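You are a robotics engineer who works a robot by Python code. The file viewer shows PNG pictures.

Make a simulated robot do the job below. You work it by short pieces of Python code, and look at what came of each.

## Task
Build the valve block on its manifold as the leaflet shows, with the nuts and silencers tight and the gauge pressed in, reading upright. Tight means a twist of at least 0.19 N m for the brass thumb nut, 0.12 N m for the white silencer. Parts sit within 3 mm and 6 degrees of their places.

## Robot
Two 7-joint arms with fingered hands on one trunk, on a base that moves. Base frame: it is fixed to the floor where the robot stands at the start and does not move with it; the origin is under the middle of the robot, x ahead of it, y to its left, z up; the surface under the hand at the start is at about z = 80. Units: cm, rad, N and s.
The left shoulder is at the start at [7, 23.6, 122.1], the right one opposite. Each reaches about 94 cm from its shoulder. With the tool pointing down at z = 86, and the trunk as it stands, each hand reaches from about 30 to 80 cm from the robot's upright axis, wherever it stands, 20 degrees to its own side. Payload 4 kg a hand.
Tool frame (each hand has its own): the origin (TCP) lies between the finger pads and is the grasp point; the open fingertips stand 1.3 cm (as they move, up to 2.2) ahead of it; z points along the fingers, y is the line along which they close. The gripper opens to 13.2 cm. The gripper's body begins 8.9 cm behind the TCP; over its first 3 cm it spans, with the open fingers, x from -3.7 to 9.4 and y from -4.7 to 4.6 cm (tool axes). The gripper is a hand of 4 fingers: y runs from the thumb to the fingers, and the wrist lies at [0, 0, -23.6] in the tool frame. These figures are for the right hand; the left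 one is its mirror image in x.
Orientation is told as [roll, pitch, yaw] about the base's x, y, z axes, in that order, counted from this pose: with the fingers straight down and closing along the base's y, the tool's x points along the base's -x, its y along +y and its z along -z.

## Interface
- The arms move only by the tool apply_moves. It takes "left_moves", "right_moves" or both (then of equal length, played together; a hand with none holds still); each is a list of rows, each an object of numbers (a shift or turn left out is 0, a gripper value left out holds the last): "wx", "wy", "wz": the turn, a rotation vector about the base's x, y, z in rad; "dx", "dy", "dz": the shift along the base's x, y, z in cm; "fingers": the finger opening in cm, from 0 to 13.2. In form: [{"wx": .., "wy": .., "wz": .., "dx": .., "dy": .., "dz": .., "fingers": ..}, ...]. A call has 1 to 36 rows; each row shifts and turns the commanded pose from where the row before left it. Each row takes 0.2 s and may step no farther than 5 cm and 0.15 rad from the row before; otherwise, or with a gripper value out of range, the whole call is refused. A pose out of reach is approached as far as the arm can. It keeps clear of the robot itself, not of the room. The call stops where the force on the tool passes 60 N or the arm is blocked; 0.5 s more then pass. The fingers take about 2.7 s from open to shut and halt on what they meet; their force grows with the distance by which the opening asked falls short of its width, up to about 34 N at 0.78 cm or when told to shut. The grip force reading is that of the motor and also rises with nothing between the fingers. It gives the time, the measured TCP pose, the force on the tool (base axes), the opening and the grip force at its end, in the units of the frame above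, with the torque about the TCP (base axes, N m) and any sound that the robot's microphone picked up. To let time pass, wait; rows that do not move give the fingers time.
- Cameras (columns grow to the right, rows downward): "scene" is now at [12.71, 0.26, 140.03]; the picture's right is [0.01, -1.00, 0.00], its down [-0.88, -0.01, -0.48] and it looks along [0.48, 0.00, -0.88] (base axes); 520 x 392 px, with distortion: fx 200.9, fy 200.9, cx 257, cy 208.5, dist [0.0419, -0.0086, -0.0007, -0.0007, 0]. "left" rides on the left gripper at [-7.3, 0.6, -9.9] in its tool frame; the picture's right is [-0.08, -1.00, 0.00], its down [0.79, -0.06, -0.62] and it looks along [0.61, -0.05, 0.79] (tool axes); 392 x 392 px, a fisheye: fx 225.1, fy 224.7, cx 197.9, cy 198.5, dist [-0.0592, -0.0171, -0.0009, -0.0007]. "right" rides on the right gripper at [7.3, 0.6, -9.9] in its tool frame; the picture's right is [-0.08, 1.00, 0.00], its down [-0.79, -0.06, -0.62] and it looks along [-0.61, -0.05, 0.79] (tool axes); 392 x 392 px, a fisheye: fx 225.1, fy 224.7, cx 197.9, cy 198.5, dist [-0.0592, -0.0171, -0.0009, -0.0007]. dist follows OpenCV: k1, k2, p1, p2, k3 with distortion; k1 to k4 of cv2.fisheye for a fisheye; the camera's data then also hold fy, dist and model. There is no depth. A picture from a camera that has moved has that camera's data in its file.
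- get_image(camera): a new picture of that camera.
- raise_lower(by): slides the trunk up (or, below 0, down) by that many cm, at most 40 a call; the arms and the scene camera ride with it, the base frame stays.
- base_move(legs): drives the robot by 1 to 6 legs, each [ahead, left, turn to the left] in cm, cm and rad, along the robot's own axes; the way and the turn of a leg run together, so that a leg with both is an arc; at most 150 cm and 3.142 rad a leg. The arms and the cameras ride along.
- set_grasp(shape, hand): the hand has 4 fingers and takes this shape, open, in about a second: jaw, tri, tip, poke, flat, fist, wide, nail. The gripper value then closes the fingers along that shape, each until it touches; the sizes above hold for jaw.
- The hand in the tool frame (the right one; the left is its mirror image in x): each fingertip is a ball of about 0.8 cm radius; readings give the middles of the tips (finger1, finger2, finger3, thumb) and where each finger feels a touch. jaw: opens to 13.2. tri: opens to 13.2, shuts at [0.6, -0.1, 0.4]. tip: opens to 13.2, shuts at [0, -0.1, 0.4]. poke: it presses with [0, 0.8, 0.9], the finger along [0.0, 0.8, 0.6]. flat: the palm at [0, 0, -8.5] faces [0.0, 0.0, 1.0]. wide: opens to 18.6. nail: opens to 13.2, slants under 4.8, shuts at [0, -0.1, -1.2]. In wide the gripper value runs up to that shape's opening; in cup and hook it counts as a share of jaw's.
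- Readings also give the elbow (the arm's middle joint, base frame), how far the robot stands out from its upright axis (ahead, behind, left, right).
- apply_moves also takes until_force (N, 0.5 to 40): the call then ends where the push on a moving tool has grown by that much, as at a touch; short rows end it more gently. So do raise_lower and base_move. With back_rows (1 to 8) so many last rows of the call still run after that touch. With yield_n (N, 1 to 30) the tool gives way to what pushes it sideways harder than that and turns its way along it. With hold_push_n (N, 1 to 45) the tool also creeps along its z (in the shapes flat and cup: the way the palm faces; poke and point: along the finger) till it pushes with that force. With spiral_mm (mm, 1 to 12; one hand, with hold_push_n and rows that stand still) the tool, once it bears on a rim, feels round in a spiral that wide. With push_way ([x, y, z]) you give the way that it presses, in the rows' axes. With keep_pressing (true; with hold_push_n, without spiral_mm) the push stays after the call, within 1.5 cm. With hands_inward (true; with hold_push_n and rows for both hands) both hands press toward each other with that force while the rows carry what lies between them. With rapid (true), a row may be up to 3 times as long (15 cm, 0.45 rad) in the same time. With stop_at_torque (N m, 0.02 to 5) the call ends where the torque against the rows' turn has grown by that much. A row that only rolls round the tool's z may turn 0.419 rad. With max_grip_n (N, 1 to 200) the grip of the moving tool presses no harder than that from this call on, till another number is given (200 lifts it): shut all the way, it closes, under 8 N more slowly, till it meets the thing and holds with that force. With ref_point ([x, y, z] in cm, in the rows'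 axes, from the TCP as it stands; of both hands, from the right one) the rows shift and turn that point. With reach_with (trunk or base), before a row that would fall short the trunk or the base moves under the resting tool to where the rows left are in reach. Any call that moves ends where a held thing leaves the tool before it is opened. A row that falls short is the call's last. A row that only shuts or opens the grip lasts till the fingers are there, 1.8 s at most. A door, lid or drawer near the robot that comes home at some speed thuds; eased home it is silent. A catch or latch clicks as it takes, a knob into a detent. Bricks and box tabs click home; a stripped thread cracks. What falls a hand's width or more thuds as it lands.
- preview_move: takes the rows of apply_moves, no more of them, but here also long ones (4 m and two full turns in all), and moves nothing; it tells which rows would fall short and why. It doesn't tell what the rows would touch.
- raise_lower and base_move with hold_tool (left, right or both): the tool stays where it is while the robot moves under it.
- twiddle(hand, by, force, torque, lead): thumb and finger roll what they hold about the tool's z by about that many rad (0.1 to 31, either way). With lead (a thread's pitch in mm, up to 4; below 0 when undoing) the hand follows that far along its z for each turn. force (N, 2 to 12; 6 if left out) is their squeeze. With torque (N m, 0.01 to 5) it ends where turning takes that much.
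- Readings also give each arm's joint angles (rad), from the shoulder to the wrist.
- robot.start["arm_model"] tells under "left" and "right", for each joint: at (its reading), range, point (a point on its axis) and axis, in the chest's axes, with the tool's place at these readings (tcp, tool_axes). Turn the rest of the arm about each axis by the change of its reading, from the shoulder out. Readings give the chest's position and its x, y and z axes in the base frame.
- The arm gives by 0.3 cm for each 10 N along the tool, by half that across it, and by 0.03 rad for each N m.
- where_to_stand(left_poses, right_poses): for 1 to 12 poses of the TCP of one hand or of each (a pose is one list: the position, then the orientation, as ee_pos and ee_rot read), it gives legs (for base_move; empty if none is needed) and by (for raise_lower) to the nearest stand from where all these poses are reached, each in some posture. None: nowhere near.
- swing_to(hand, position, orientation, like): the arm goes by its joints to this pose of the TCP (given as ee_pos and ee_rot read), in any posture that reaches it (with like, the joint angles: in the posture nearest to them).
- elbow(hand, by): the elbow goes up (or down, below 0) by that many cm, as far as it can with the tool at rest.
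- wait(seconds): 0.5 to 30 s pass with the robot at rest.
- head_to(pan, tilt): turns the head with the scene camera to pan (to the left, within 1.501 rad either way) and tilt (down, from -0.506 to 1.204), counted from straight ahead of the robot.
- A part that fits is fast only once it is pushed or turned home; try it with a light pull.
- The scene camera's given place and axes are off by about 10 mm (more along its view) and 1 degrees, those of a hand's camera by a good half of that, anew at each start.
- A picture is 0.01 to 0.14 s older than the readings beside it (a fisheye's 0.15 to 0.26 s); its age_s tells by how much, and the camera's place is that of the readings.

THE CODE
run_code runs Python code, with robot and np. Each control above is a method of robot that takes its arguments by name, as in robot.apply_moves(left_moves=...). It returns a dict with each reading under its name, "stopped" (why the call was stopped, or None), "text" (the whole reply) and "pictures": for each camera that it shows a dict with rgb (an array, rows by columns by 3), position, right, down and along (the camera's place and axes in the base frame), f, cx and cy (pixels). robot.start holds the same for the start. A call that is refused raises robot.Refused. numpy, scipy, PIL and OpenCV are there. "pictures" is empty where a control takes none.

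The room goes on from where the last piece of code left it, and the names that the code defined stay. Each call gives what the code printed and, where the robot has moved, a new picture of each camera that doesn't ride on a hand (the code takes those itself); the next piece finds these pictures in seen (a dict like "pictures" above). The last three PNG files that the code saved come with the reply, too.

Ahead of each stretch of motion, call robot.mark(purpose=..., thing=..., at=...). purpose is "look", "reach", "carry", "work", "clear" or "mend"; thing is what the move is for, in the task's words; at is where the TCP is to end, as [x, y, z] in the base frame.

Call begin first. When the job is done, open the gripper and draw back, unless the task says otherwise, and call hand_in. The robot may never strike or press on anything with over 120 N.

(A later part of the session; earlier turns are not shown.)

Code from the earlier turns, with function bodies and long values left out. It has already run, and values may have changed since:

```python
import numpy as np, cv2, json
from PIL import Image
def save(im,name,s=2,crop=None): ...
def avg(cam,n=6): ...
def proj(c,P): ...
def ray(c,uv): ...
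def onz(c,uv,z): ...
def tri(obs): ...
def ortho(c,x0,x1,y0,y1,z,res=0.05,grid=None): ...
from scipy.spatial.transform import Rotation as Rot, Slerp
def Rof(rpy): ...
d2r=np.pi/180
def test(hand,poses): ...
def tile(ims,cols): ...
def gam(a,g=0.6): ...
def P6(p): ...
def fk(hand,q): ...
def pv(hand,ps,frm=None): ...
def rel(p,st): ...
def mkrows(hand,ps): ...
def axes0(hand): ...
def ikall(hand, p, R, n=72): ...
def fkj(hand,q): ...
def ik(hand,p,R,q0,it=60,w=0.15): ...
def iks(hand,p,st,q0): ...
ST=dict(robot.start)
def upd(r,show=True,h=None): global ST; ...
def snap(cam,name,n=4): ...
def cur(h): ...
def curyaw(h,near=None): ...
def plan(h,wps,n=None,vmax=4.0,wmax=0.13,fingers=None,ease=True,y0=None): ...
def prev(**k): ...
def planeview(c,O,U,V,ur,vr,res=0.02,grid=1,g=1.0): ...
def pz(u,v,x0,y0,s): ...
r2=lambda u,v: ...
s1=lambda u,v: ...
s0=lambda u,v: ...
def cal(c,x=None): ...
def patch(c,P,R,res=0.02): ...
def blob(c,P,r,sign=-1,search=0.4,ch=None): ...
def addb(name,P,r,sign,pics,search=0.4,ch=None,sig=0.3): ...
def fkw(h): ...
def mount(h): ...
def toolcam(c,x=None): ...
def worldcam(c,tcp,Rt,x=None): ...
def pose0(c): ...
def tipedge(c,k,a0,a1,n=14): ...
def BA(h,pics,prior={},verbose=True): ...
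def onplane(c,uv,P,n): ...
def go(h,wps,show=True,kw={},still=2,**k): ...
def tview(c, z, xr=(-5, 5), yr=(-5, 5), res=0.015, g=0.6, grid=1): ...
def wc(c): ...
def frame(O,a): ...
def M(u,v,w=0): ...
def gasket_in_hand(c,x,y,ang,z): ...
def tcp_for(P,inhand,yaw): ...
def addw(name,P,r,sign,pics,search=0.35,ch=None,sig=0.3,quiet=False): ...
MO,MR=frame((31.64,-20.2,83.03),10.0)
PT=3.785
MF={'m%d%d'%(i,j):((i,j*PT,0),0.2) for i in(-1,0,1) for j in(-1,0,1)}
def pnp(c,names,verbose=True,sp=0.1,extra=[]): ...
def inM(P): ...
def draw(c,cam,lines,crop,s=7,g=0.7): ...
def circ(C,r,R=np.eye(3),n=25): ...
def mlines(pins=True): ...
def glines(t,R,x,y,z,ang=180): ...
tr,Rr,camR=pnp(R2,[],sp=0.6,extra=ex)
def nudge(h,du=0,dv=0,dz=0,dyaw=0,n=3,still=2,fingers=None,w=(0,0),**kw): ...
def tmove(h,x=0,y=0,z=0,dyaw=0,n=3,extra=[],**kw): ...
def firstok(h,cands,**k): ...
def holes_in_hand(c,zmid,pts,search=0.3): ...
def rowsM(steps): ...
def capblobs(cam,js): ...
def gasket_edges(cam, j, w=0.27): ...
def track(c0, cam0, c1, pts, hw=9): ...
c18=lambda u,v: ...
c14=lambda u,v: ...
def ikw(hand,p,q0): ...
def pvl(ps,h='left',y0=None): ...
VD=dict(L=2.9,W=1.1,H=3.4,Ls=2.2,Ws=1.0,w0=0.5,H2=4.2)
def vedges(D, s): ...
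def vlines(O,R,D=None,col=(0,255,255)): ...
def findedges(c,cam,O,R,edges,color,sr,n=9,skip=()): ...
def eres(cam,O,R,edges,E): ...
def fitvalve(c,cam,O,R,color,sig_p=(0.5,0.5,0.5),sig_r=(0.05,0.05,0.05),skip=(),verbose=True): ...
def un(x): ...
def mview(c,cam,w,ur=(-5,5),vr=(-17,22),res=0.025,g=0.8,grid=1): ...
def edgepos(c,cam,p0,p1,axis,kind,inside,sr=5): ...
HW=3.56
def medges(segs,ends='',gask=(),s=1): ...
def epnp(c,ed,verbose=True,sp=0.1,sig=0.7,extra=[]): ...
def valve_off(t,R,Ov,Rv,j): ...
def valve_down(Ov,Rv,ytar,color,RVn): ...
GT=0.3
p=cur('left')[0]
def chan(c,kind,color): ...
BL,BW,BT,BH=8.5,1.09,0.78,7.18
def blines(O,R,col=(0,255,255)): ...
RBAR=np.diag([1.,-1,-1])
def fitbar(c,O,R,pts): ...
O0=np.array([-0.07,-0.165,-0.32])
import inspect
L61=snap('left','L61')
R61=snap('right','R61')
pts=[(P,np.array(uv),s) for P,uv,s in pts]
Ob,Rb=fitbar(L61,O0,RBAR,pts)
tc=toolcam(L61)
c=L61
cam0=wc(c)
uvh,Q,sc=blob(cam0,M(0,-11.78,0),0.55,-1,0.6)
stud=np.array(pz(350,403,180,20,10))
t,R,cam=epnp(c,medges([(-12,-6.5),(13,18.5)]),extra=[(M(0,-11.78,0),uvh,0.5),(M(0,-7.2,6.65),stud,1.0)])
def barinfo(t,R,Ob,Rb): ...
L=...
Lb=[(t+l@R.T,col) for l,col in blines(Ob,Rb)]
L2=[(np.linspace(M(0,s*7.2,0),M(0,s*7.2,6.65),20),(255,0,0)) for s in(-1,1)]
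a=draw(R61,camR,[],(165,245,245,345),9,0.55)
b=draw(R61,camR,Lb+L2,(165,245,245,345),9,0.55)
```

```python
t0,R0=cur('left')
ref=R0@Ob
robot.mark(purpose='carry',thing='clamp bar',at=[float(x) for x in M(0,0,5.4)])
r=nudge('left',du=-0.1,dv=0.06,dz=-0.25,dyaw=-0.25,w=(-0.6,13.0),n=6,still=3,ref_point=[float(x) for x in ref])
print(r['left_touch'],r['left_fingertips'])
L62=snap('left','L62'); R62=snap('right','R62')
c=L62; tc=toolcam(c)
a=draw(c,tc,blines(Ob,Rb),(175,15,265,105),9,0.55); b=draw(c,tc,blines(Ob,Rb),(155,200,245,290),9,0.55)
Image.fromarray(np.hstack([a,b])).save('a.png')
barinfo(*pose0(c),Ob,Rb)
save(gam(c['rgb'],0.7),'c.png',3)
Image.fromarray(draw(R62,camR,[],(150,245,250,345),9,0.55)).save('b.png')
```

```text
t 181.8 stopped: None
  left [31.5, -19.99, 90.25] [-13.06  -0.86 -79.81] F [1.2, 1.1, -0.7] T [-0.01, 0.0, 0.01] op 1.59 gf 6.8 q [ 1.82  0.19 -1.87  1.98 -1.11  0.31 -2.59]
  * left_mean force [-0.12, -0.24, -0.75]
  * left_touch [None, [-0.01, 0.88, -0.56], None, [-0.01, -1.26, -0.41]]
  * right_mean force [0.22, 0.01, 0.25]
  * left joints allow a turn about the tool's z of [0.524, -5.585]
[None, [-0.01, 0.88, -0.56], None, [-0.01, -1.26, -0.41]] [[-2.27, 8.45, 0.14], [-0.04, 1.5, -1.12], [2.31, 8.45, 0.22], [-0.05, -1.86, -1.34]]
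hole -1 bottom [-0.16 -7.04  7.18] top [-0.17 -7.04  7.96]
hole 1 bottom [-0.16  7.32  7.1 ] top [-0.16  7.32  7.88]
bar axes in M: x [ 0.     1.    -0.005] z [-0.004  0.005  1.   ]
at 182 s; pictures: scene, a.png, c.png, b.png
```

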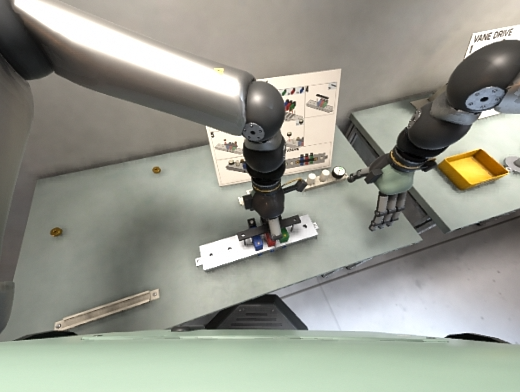

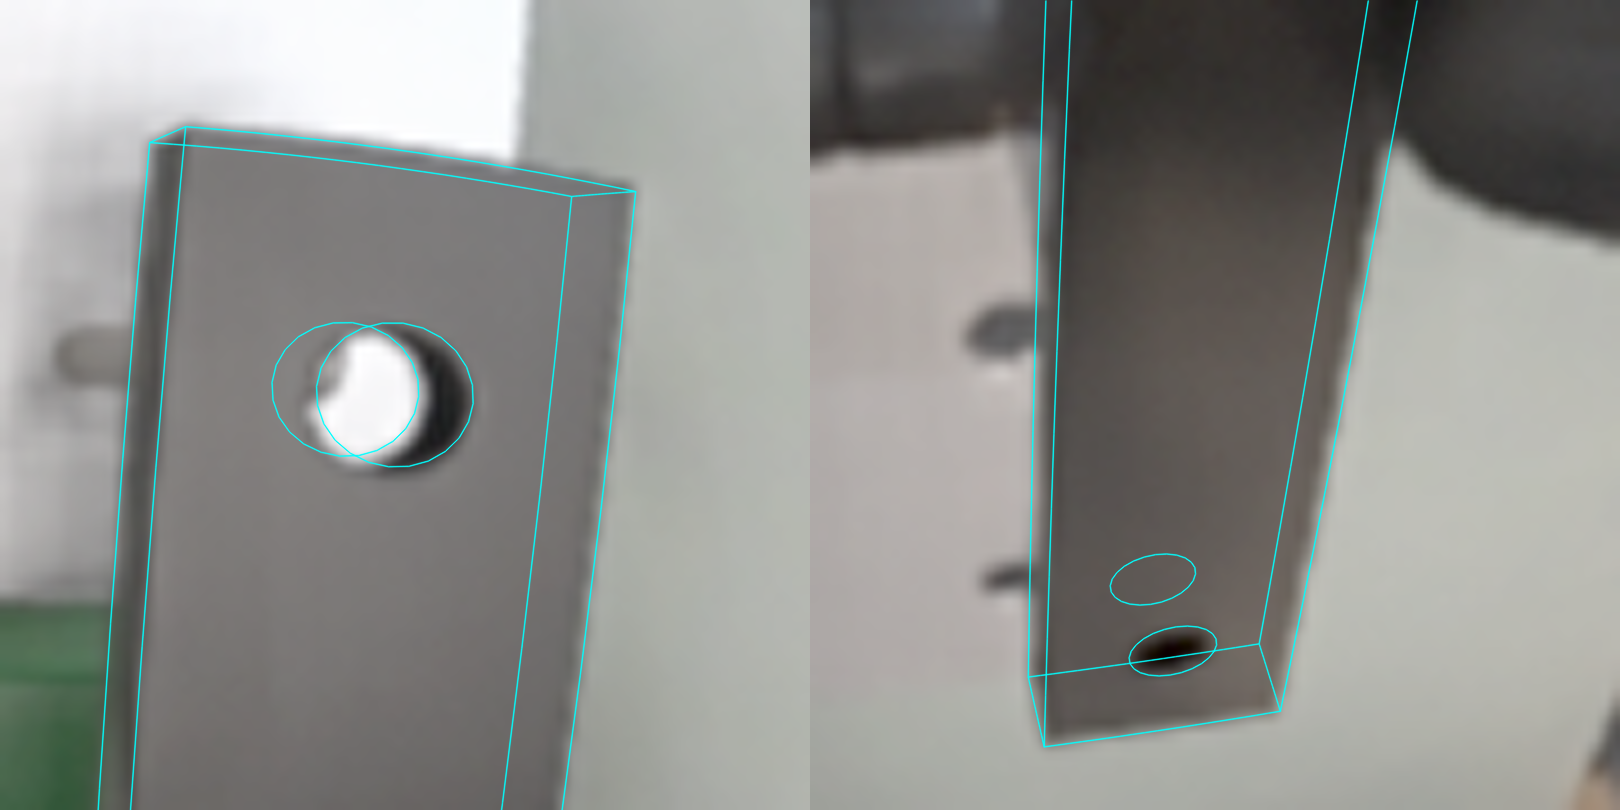

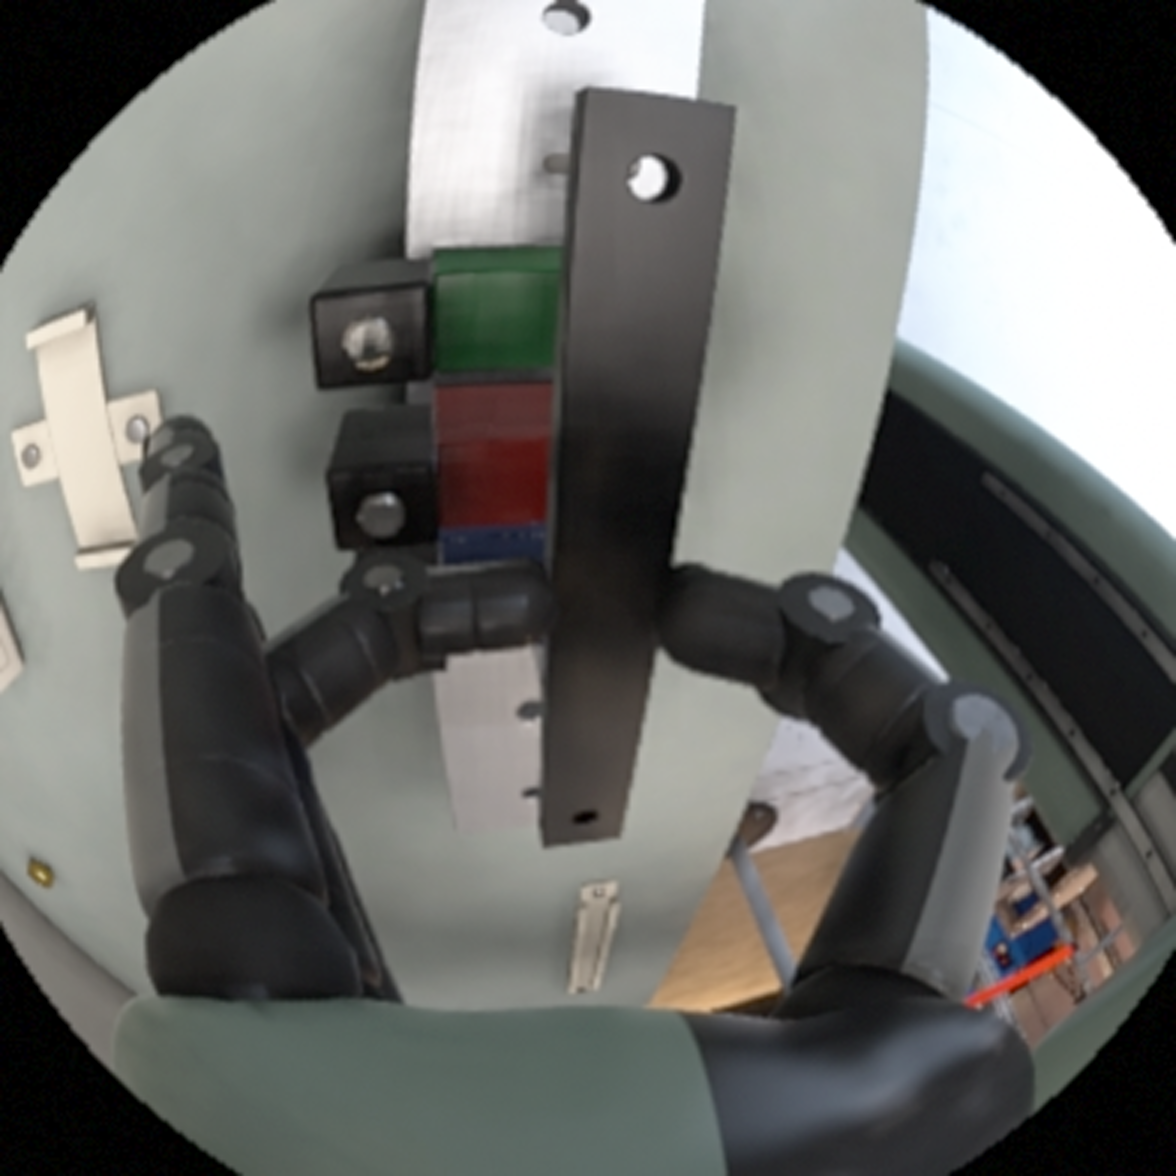

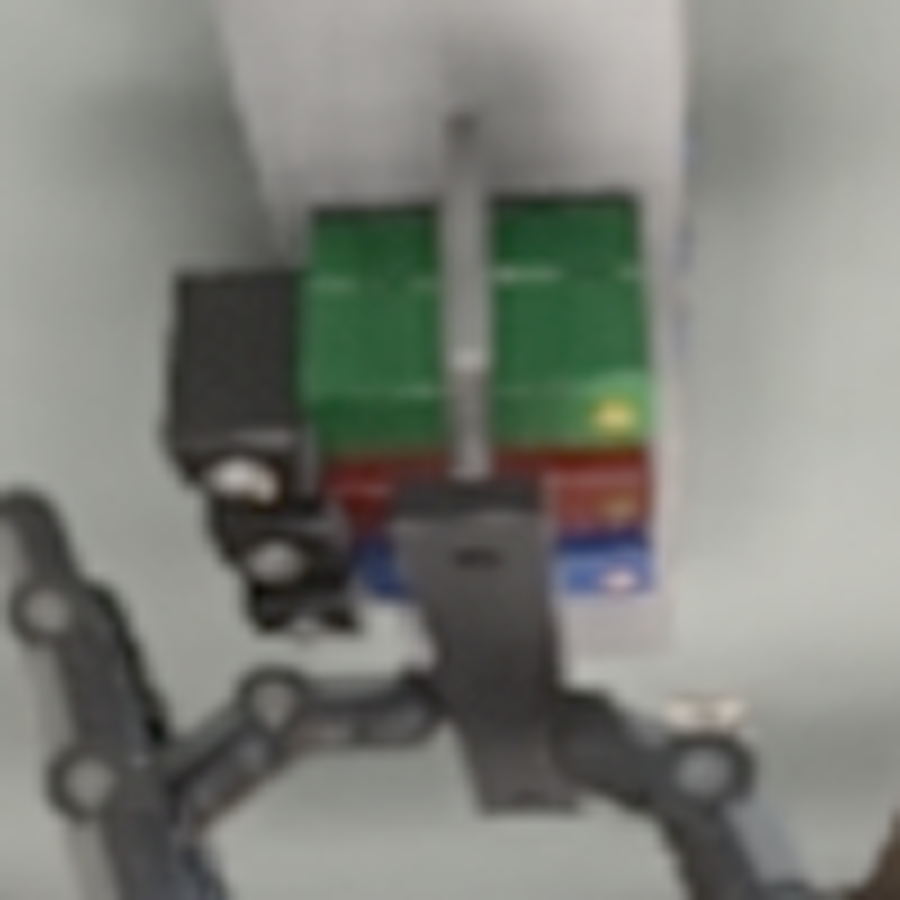

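```python
c=L62; cam0=wc(c)
ed=medges([(-11.5,-9)])+[((HW,-9,0),(HW,-6.5,0),'m',(0,-8,0)),((HW,11,0),(HW,18.5,0),'m',(0,15,0))]
uvh=np.array([566.5/3-1/3,18/3-1/3])
t,R,cam=epnp(c,ed,extra=[(M(0,-11.78,0),uvh,0.7)])
barinfo(t,R,Ob,Rb)
L=[(circ(M(0,-11.78,0),.6),(255,0,0)),(circ(M(0,11.75,0),.6),(255,0,0)),(circ(M(0,17.1,0),.4),(255,0,0)),(circ(M(0,-7.2,0),.3),(255,0,0)),(circ(M(0,7.2,0),.3),(255,0,0)),(circ(M(0,-7.2,6.65),.28),(255,0,0)),(circ(M(0,7.2,6.65),.28),(255,0,0))]+[(np.linspace(M(s*HW,-14.48,0),M(s*HW,19.8,0),60),(255,0,0)) for s in(-1,1)]+[(np.linspace(M(-HW,19.8,0),M(HW,19.8,0),20),(255,0,0))]
a=draw(c,cam,L,(130,0,250,100),7,1.2); b=draw(c,cam,L,(120,190,240,290),7,0.7)
Image.fromarray(np.hstack([a,b])).save('a.png')
```

```text
epnp d [ 0.12 -0.02 -0.04] [-0.02  0.01  0.17] [(0, -0.0), (1, 0.1), (2, -0.0), (3, -0.1)]
hole -1 bottom [-0.07 -7.08  7.14] top [-0.07 -7.07  7.92]
hole 1 bottom [-0.03  7.28  7.06] top [-0.03  7.29  7.84]
bar axes in M: x [ 0.003  1.    -0.006] z [-0.004  0.006  1.   ]
at 182 s; pictures: a.png
```

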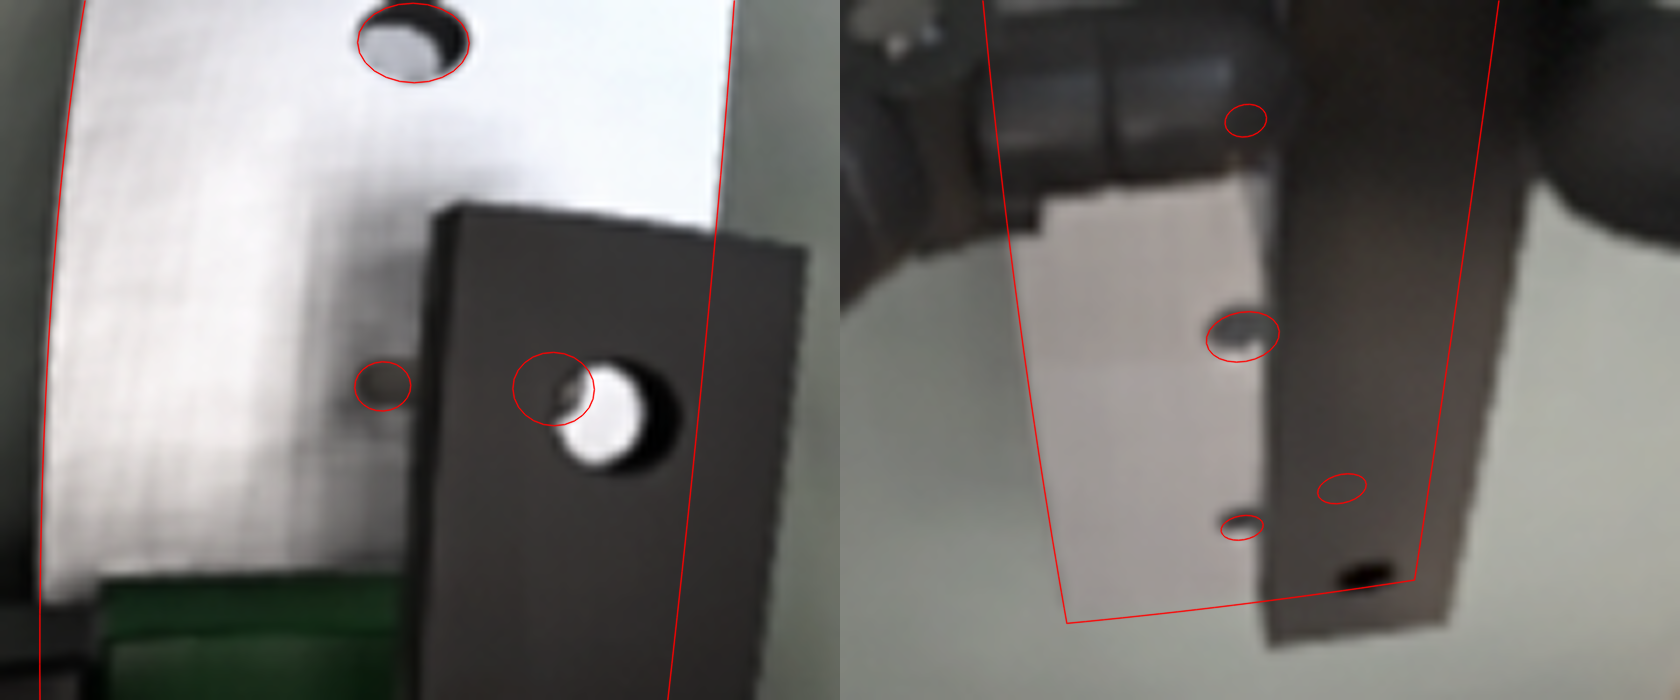

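```python
steps=[(0.07,-0.1,-0.1),(0,0,-0.15)]+[(0,0,-0.2)]*3+[(0,0,-0.3)]*3
r=upd(robot.apply_moves(left_moves=rowsM(steps)+[{'dx':0.0}]*2,until_force=3.0),True,'left')
print(r['left_touch'],r['left_fingertips'])
L63=snap('left','L63'); R63=snap('right','R63')
c=L63; tc=toolcam(c)
a=draw(c,tc,blines(Ob,Rb),(175,15,265,105),9,0.55); b=draw(c,tc,blines(Ob,Rb),(155,200,245,290),9,0.55)
Image.fromarray(np.hstack([a,b])).save('a.png')
barinfo(*pose0(c),Ob,Rb)
Image.fromarray(draw(R63,camR,[],(150,245,250,345),9,0.55)).save('b.png')
```

```text
t 184.0 stopped: None
  left [31.64, -20.08, 88.39] [-13.06  -0.86 -79.81] F [-0.2, -0.6, -0.3] T [-0.03, -0.01, 0.01] op 1.59 gf 7.1 q [ 1.79  0.18 -1.9   1.96 -1.09  0.28 -2.61]
  * left_mean force [0.13, -0.33, -0.96]
  * left_touch [None, [0.07, 0.94, -0.5], None, [0.0, -1.34, -0.33]]
  * right_mean force [-0.25, 0.02, 0.05]
  * left joints allow a turn about the tool's z of [0.524, -5.585]
[None, [0.07, 0.94, -0.5], None, [0.0, -1.34, -0.33]] [[-2.27, 8.45, 0.14], [-0.04, 1.5, -1.12], [2.31, 8.45, 0.22], [-0.05, -1.86, -1.34]]
hole -1 bottom [ 0.04 -7.28  5.39] top [ 0.04 -7.28  6.17]
hole 1 bottom [0.05 7.08 5.32] top [0.05 7.08 6.1 ]
bar axes in M: x [ 0.     1.    -0.004] z [-0.004  0.004  1.   ]
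at 184 s; pictures: scene, a.png, b.png
```

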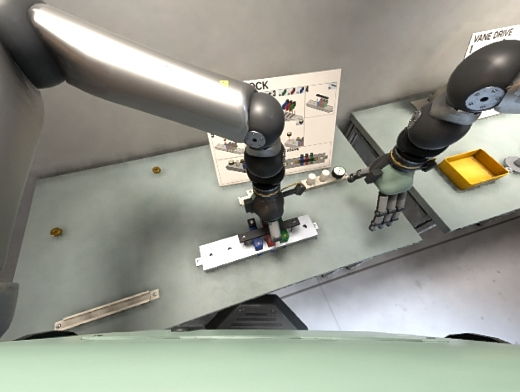

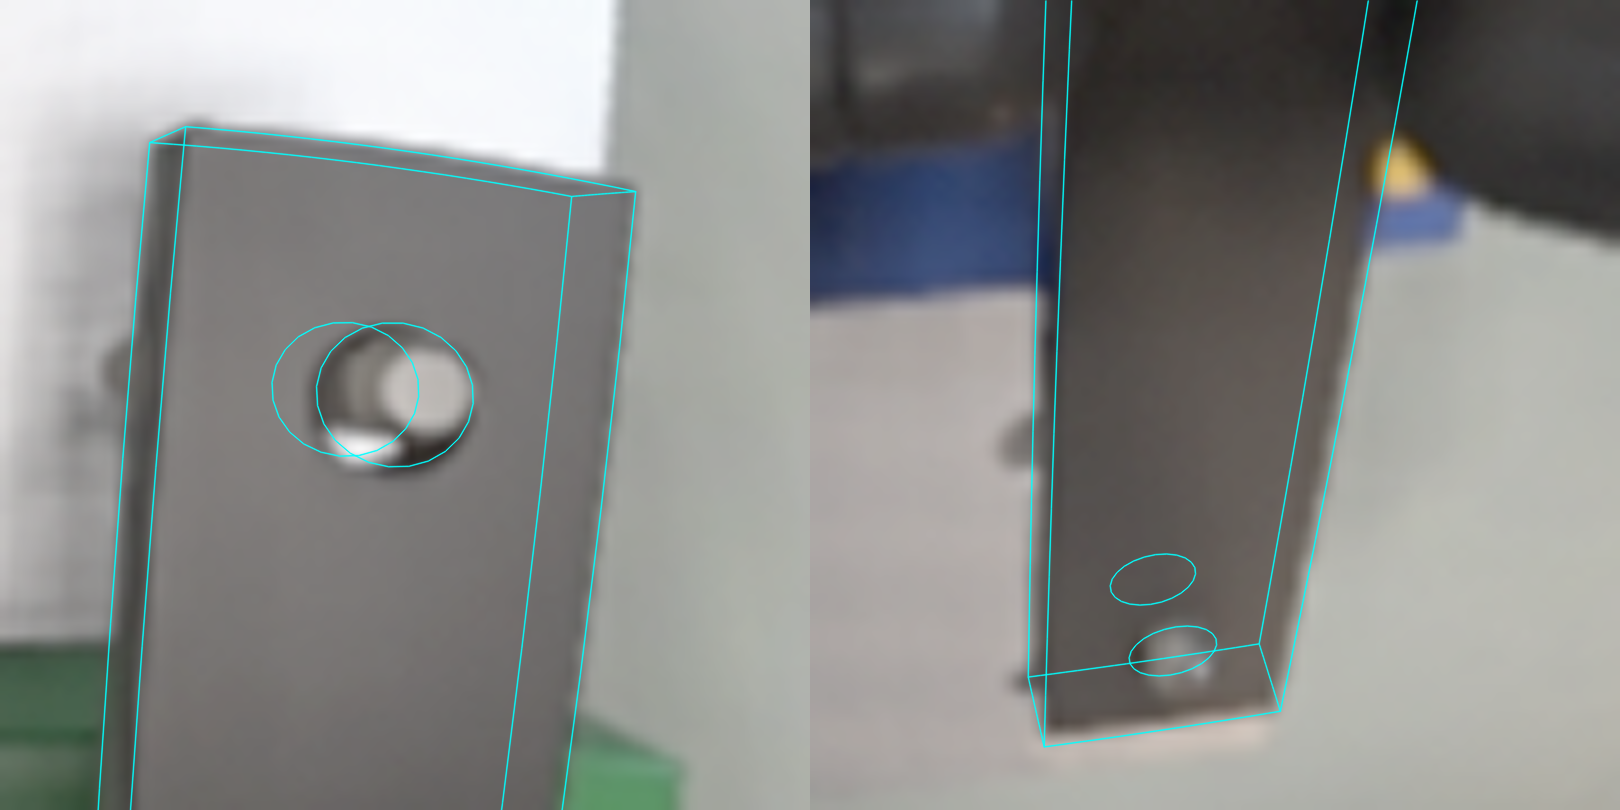

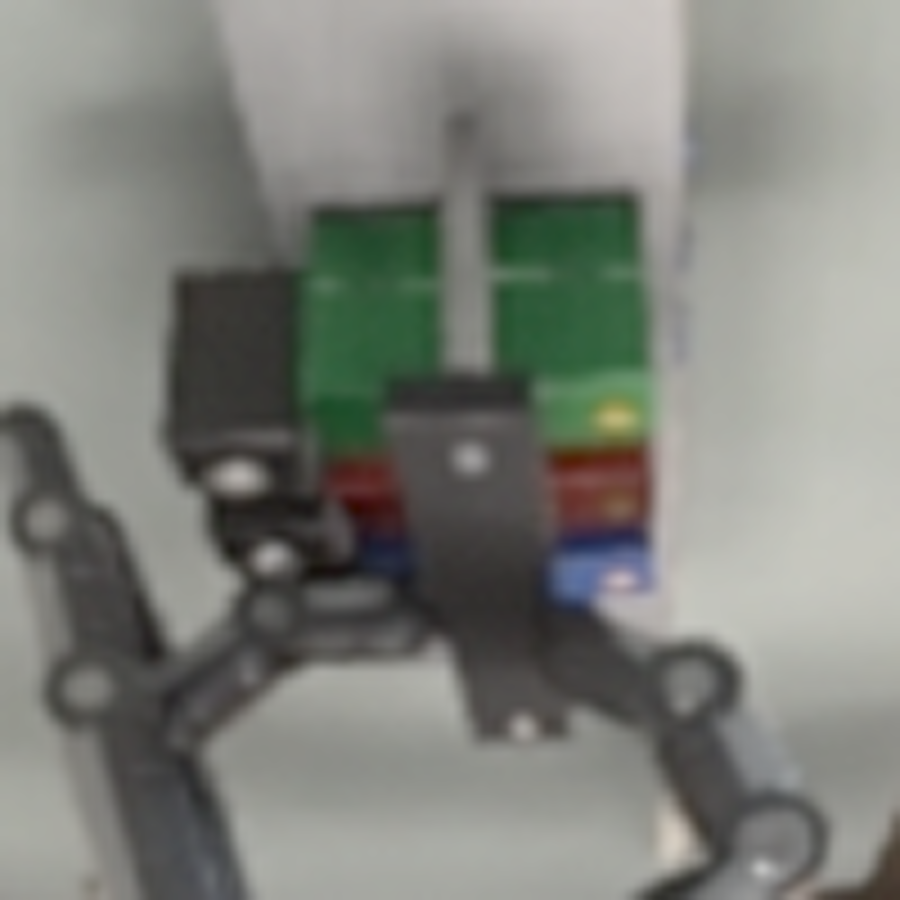

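```python
r=upd(robot.apply_moves(left_moves=rowsM([(0,0.05,-0.2)])+[{'fingers':2.0},{'fingers':3.0}]),True,'left')
print(r['left_touch'],r['left_fingertips'],r['text'][-300:])
p=M(0,1.0,10.0)
robot.mark(purpose='clear',thing='clamp bar',at=[float(x) for x in p])
t0,R0=cur('left'); tl=Rot.from_matrix(Rof([0,0,-79.8*d2r]).T@R0).as_rotvec()
r=go('left',[(t0[0],t0[1],t0[2]+1.5,-79.8,tl*0.7),(*p,-76)],n=5,still=3,fingers=3.6)
L64=snap('left','L64'); R64=snap('right','R64')
save(gam(L64['rgb'],0.7),'a.png',3)
Image.fromarray(draw(R64,camR,[],(150,235,250,335),9,0.55)).save('b.png')
```

```text
t 185.9 stopped: None
  left [31.82, -20.04, 88.11] [-13.06  -0.86 -79.81] F [-0.5, 0.3, 0.4] T [0.01, 0.0, 0.0] op 3.0 gf 0.1 q [ 1.79  0.18 -1.9   1.96 -1.09  0.27 -2.61]
  * left_mean force [0.04, -0.03, 0.06]
  * right_mean force [-0.1, -0.04, -0.13]
  * left joints allow a turn about the tool's z of [0.524, -5.585]
Traceback (most recent call last):
  File "code106", line 2, in <module>
    print(r['left_touch'],r['left_fingertips'],r['text'][-300:])
          ~^^^^^^^^^^^^^^
KeyError: 'left_touch'
at 186 s; pictures: scene
```

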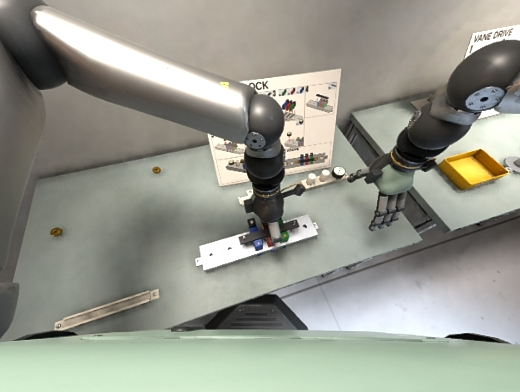

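```python
L64=snap('left','L64'); R64=snap('right','R64')
save(gam(L64['rgb'],0.7),'a.png',3)
Om=M(0,0,3.9); Rm=MR@np.array([[0,-1,0],[1,0,0],[0,0,1.]])
a=draw(R64,camR,[],(150,235,250,335),8,0.55); b=draw(R64,camR,blines(Om,Rm),(150,235,250,335),8,0.55)
Image.fromarray(np.hstack([a,b])).save('b.png')
print(ST['left_fingertips'])
```

```text
[[-2.28, 10.3, -1.17], [-0.03, 2.26, -1.13], [2.3, 9.81, -0.77], [0.01, -2.48, -1.31]]
at 186 s; pictures: a.png, b.png
```

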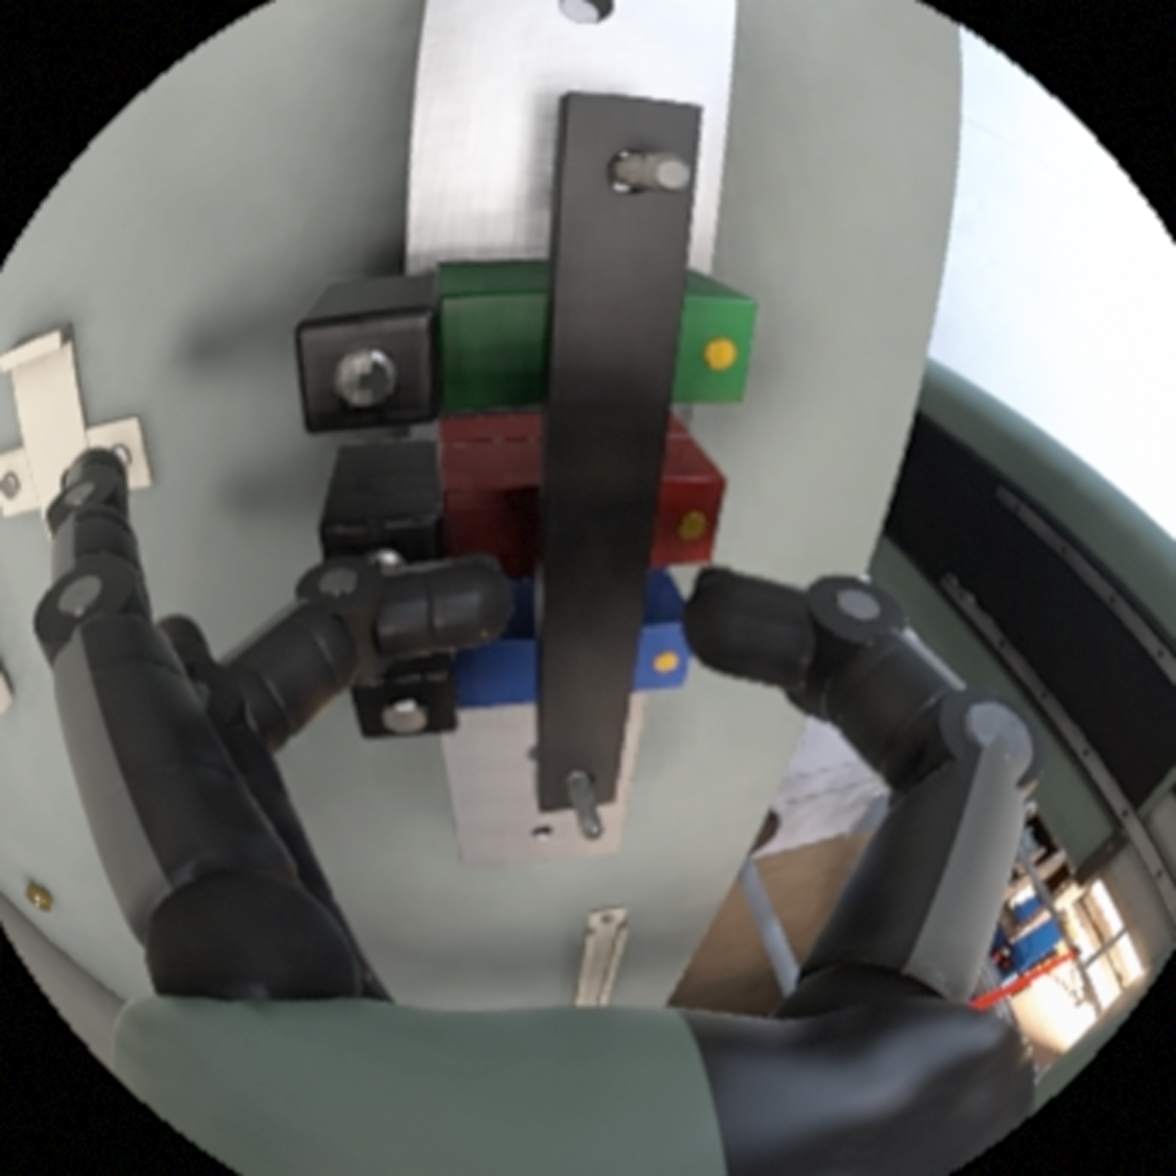

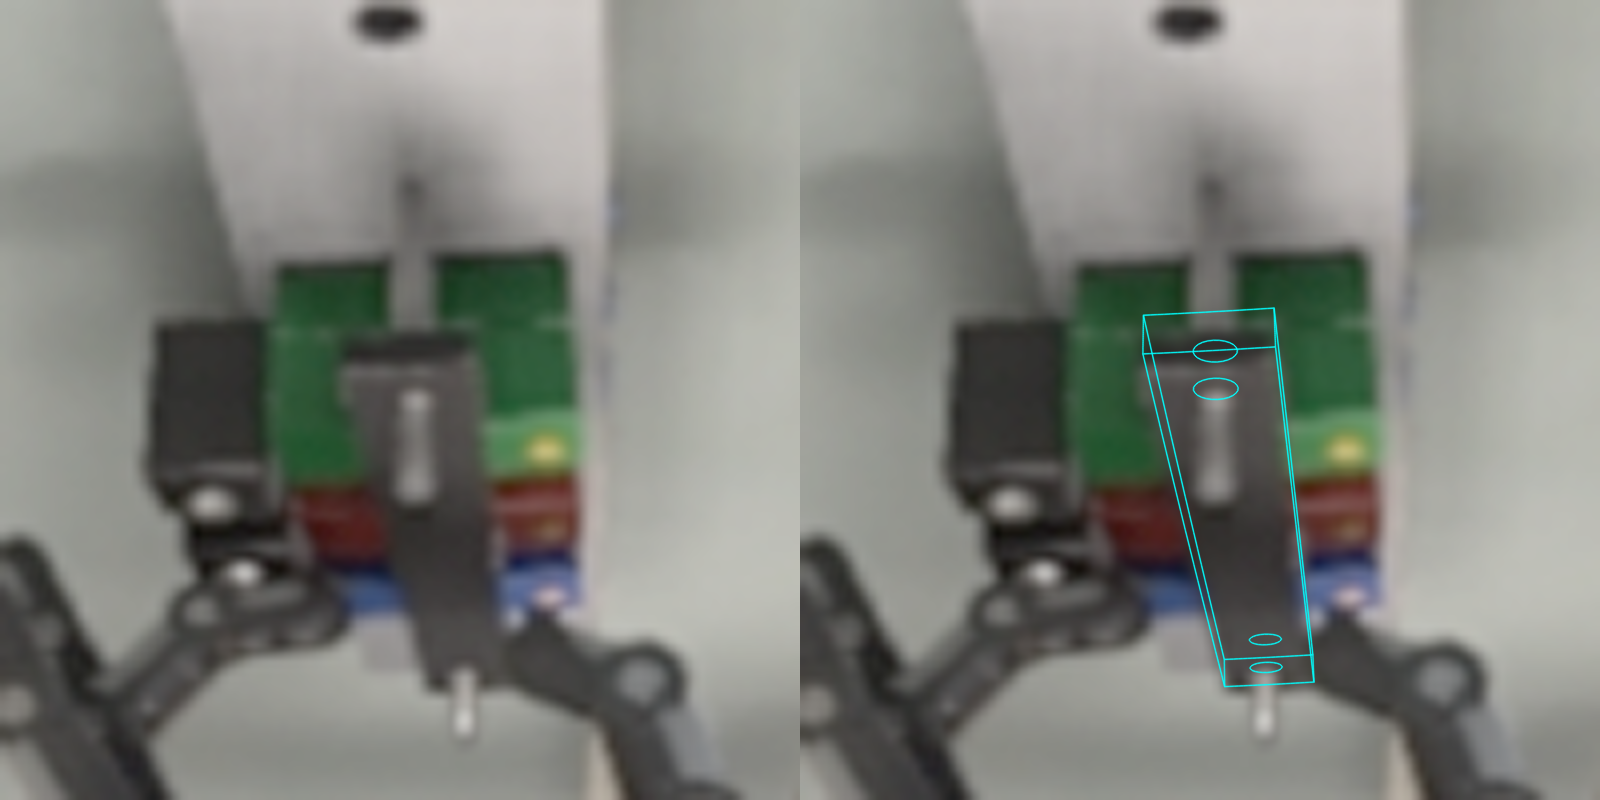

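```python
c=L64
ed=medges([(-11.0,-9)])+[((HW,-9,0),(HW,-6.5,0),'m',(0,-8,0)),((HW,11,0),(HW,18.5,0),'m',(0,15,0)),((-HW,14,0),(-HW,18.5,0),'m',(0,15,0)),((-HW+0.3,19.8,0),(-2,19.8,0),'m',(0,0,0)),((1.6,19.8,0),(HW,19.8,0),'m',(0,0,0))]
t,R,cam64=epnp(c,ed)
L=blines(Om,Rm)+[(circ(M(0,s*7.2,6.65),.25),(255,0,0)) for s in(-1,1)]+[(circ(M(0,-11.78,0),.6),(255,0,0)),(circ(M(0,17.1,0),.4),(255,0,0))]
for j in(-1,0,1): L+=vlines(M(0.05,j*PT,0.2),MR,col=(255,255,0))
a=draw(c,cam64,L,(170,20,260,145),8,0.6); b=draw(c,cam64,L,(150,170,240,295),8,0.6)
Image.fromarray(np.hstack([a,b])).save('a.png'); print(VD,GT)
cR=dict(camR)
for n,uL,uR in [('stud2',(671/3-1/3,173/3-1/3),pz(415,492,150,235,8)),('stud1',(592/3-1/3,830/3-1/3),pz(464,728,150,235,8))]:
    P,e=tri([(cam64,np.array(uL)),(camR,np.array(uR))]); print(n,inM(P),e)
```

```text
epnp d [-0.04  0.01  0.12] [0.01 0.02 0.13] [(0, -0.0), (1, -0.1), (2, -0.0), (3, -0.1), (4, -0.1), (5, 0.0), (6, 0.1)]
{'L': 2.882573748795429, 'W': 1.0874915511405634, 'H': 3.4391531006037375, 'Ls': 2.3271862373289105, 'Ws': 0.9515739325210317, 'w0': 0.7621411689780201, 'H2': 4.314443135839825} 0.3
stud2 [[ 0.04212389 -7.20232036  6.74071114]] [array([0.4, 0.1]), array([-0.1, -0. ])]
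stud1 [[0.03987836 7.04394437 6.43252672]] [array([-0.4, -0.3]), array([0.1, 0.1])]
at 186 s; pictures: a.png
```

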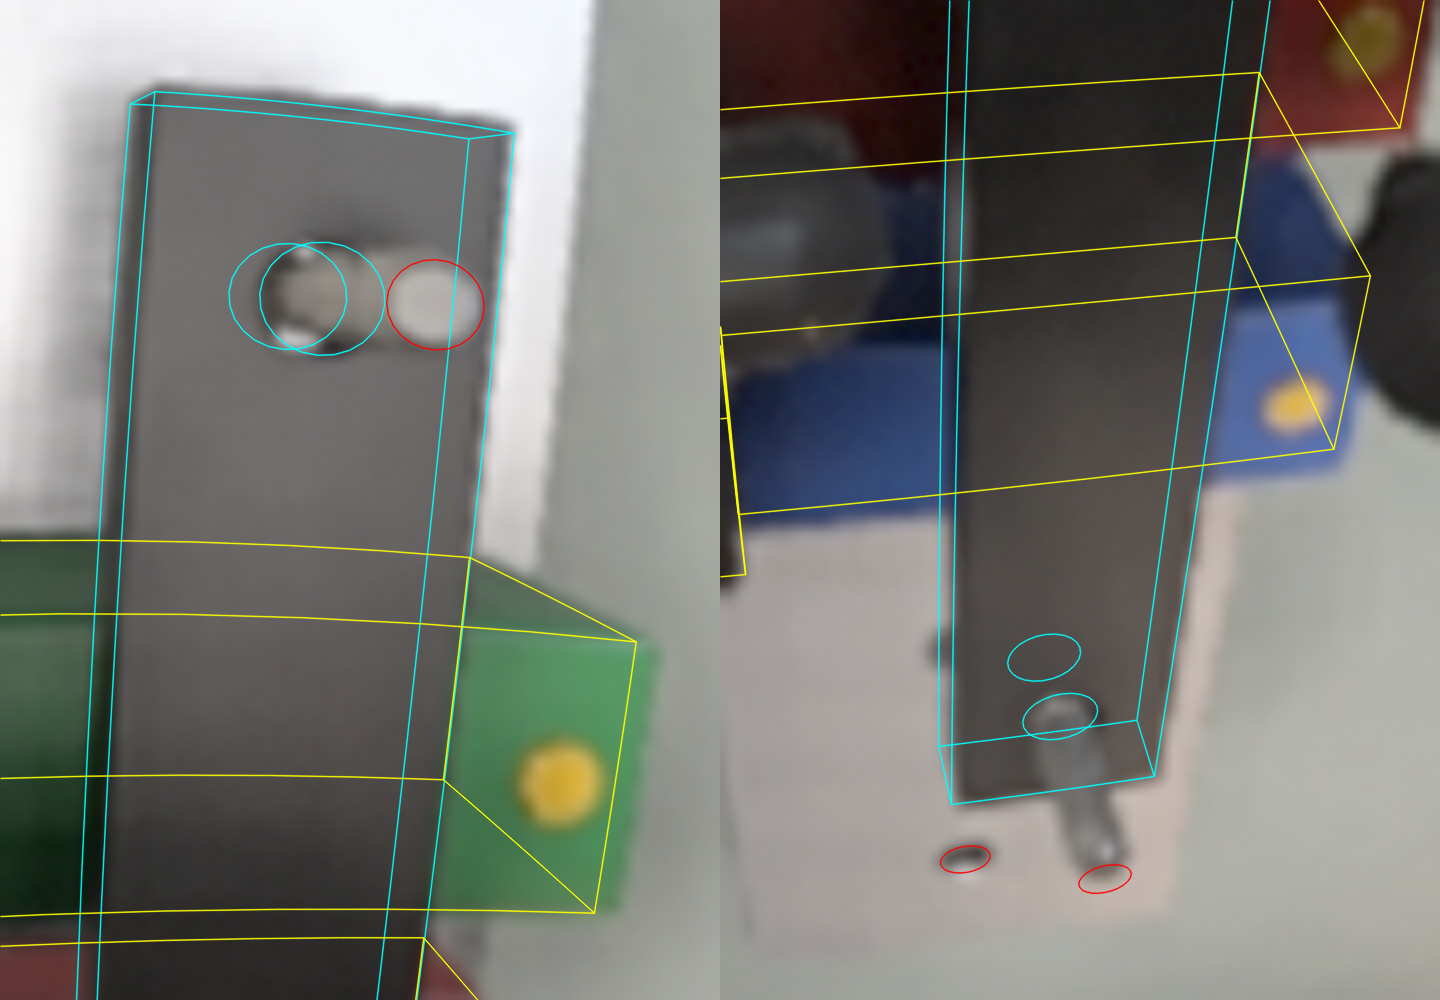

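```python
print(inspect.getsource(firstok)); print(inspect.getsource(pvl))
S=snap('scene','S64')
save(S['rgb'],'a.png',3)
t0,R0=cur('left'); tl=Rot.from_matrix(Rof([0,0,-79.8*d2r]).T@R0).as_rotvec()
for yw in (60,100):
  wps=[(t0[0],t0[1],t0[2]+2,-79.8,tl*0.7),(t0[0]+0.5,t0[1]+3,93.5,-72),(41,5,93,-20),(44,30,90,yw-25),(42.3,42.7,86,yw)]
  rows=plan('left',wps); print(len(rows)); pvl('left',rows)
```

```text
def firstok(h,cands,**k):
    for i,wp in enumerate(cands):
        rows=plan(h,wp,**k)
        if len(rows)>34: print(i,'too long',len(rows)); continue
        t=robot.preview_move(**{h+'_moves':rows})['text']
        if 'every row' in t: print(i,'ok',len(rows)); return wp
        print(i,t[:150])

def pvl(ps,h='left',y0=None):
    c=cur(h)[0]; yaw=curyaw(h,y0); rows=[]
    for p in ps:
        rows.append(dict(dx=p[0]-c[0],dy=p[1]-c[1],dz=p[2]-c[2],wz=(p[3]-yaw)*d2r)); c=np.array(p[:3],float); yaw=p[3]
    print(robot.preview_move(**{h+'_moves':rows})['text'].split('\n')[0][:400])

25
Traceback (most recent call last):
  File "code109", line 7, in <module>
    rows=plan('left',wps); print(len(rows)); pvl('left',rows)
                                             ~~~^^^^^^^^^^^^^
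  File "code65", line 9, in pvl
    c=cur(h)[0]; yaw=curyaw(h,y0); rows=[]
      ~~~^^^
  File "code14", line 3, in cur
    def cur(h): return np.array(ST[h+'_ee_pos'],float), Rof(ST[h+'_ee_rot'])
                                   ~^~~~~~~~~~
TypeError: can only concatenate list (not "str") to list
at 186 s; pictures: a.png
```

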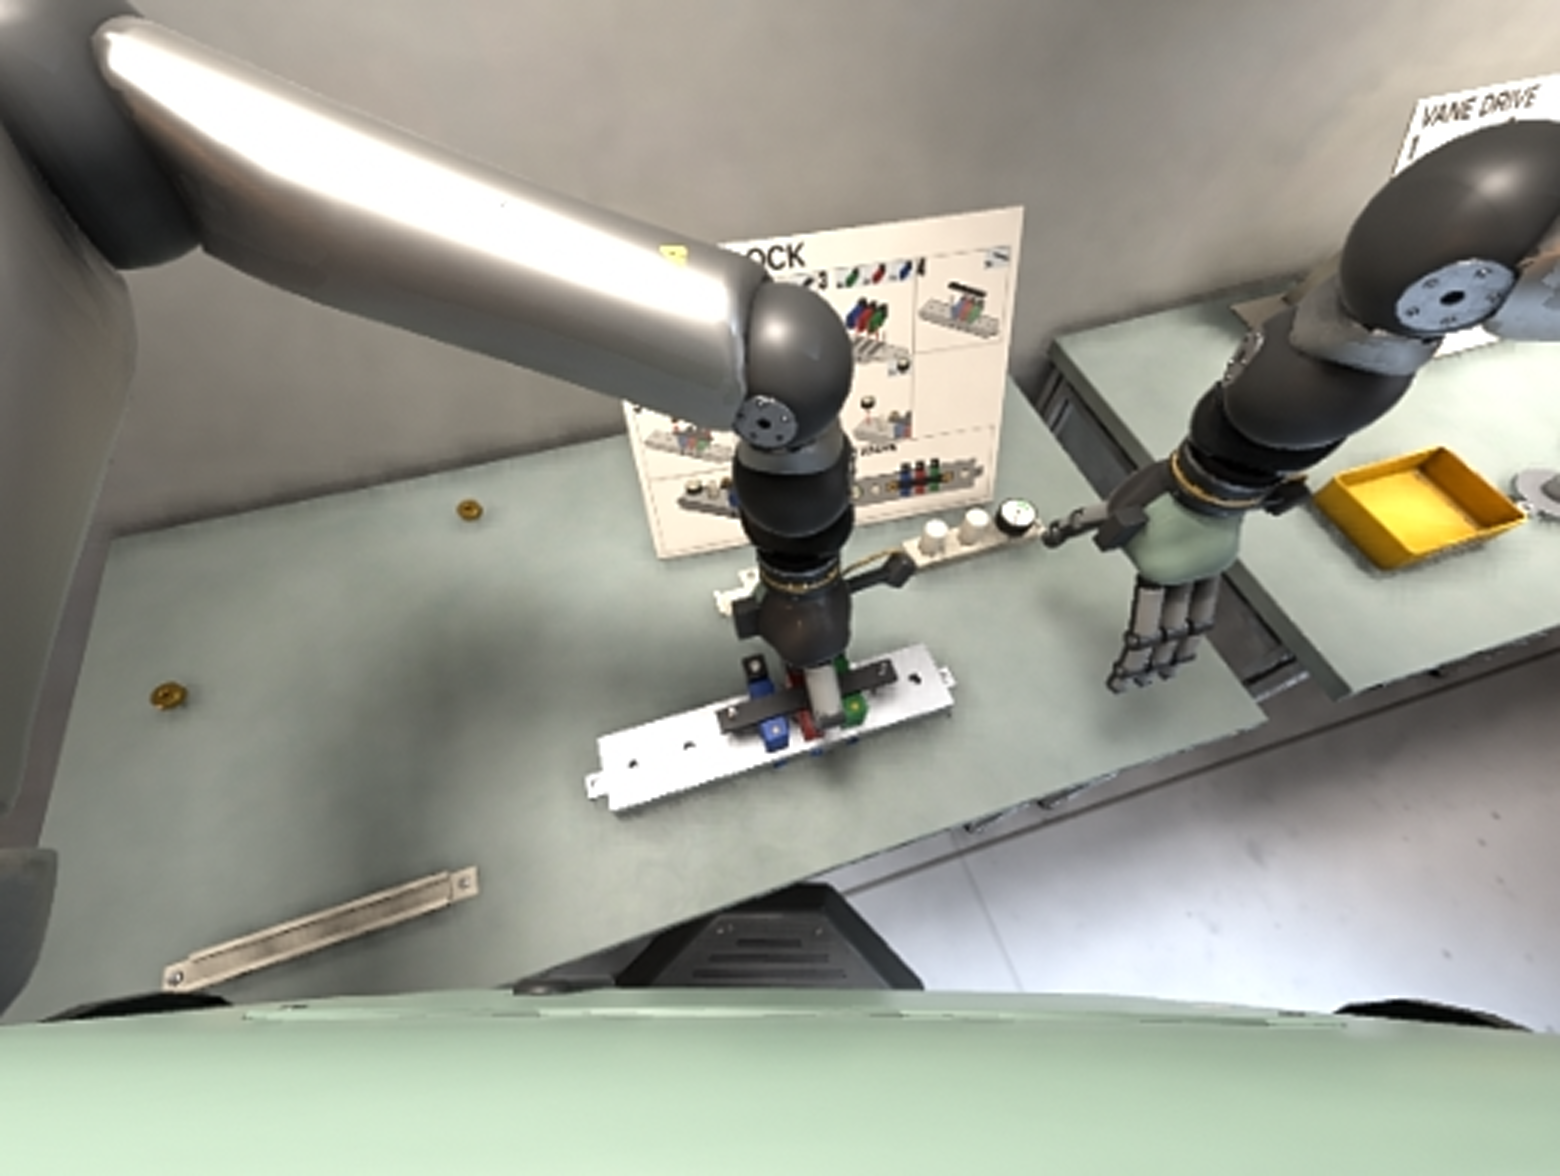

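```python
t0,R0=cur('left'); tl=Rot.from_matrix(Rof([0,0,-79.8*d2r]).T@R0).as_rotvec()
C=[[(t0[0],t0[1],t0[2]+2,-79.8,tl*0.7),(t0[0]+0.8,t0[1]+2.5,93.5,-72),(41,5,93,-10),(44,30,90,yw-28),(42.3,42.7,86,yw)] for yw in (90,70)]
wp=firstok('left',C)
if wp:
    robot.mark(purpose='reach',thing='brass thumb nut',at=[42.3,42.7,80.3])
    r=go('left',wp,still=3,fingers=4.2)
    L65=snap('left','L65'); save(gam(L65['rgb'],0.7),'a.png',3)
    print(ST['left_fingertips'])
```

```text
0 ok 30
t 193.4 stopped: None
  left [42.22, 42.73, 86.16] [6.000e-02 2.300e-01 8.967e+01] F [-0.1, 0.0, 0.2] T [-0.01, 0.0, 0.01] op 4.01 gf 0.0 q [ 2.14  1.59 -2.25  1.61 -1.46 -0.01 -1.42]
  * left_mean force [0.03, 0.1, 0.05]
  * right_mean force [0.3, 0.08, -0.03]
  * left joints allow a turn about the tool's z of [1.571, -4.363]
[[-2.28, 10.3, -1.17], [0.03, 3.01, -1.13], [2.33, 9.86, -0.86], [0.0, -3.12, -1.23]]
at 193 s; pictures: scene, a.png
```

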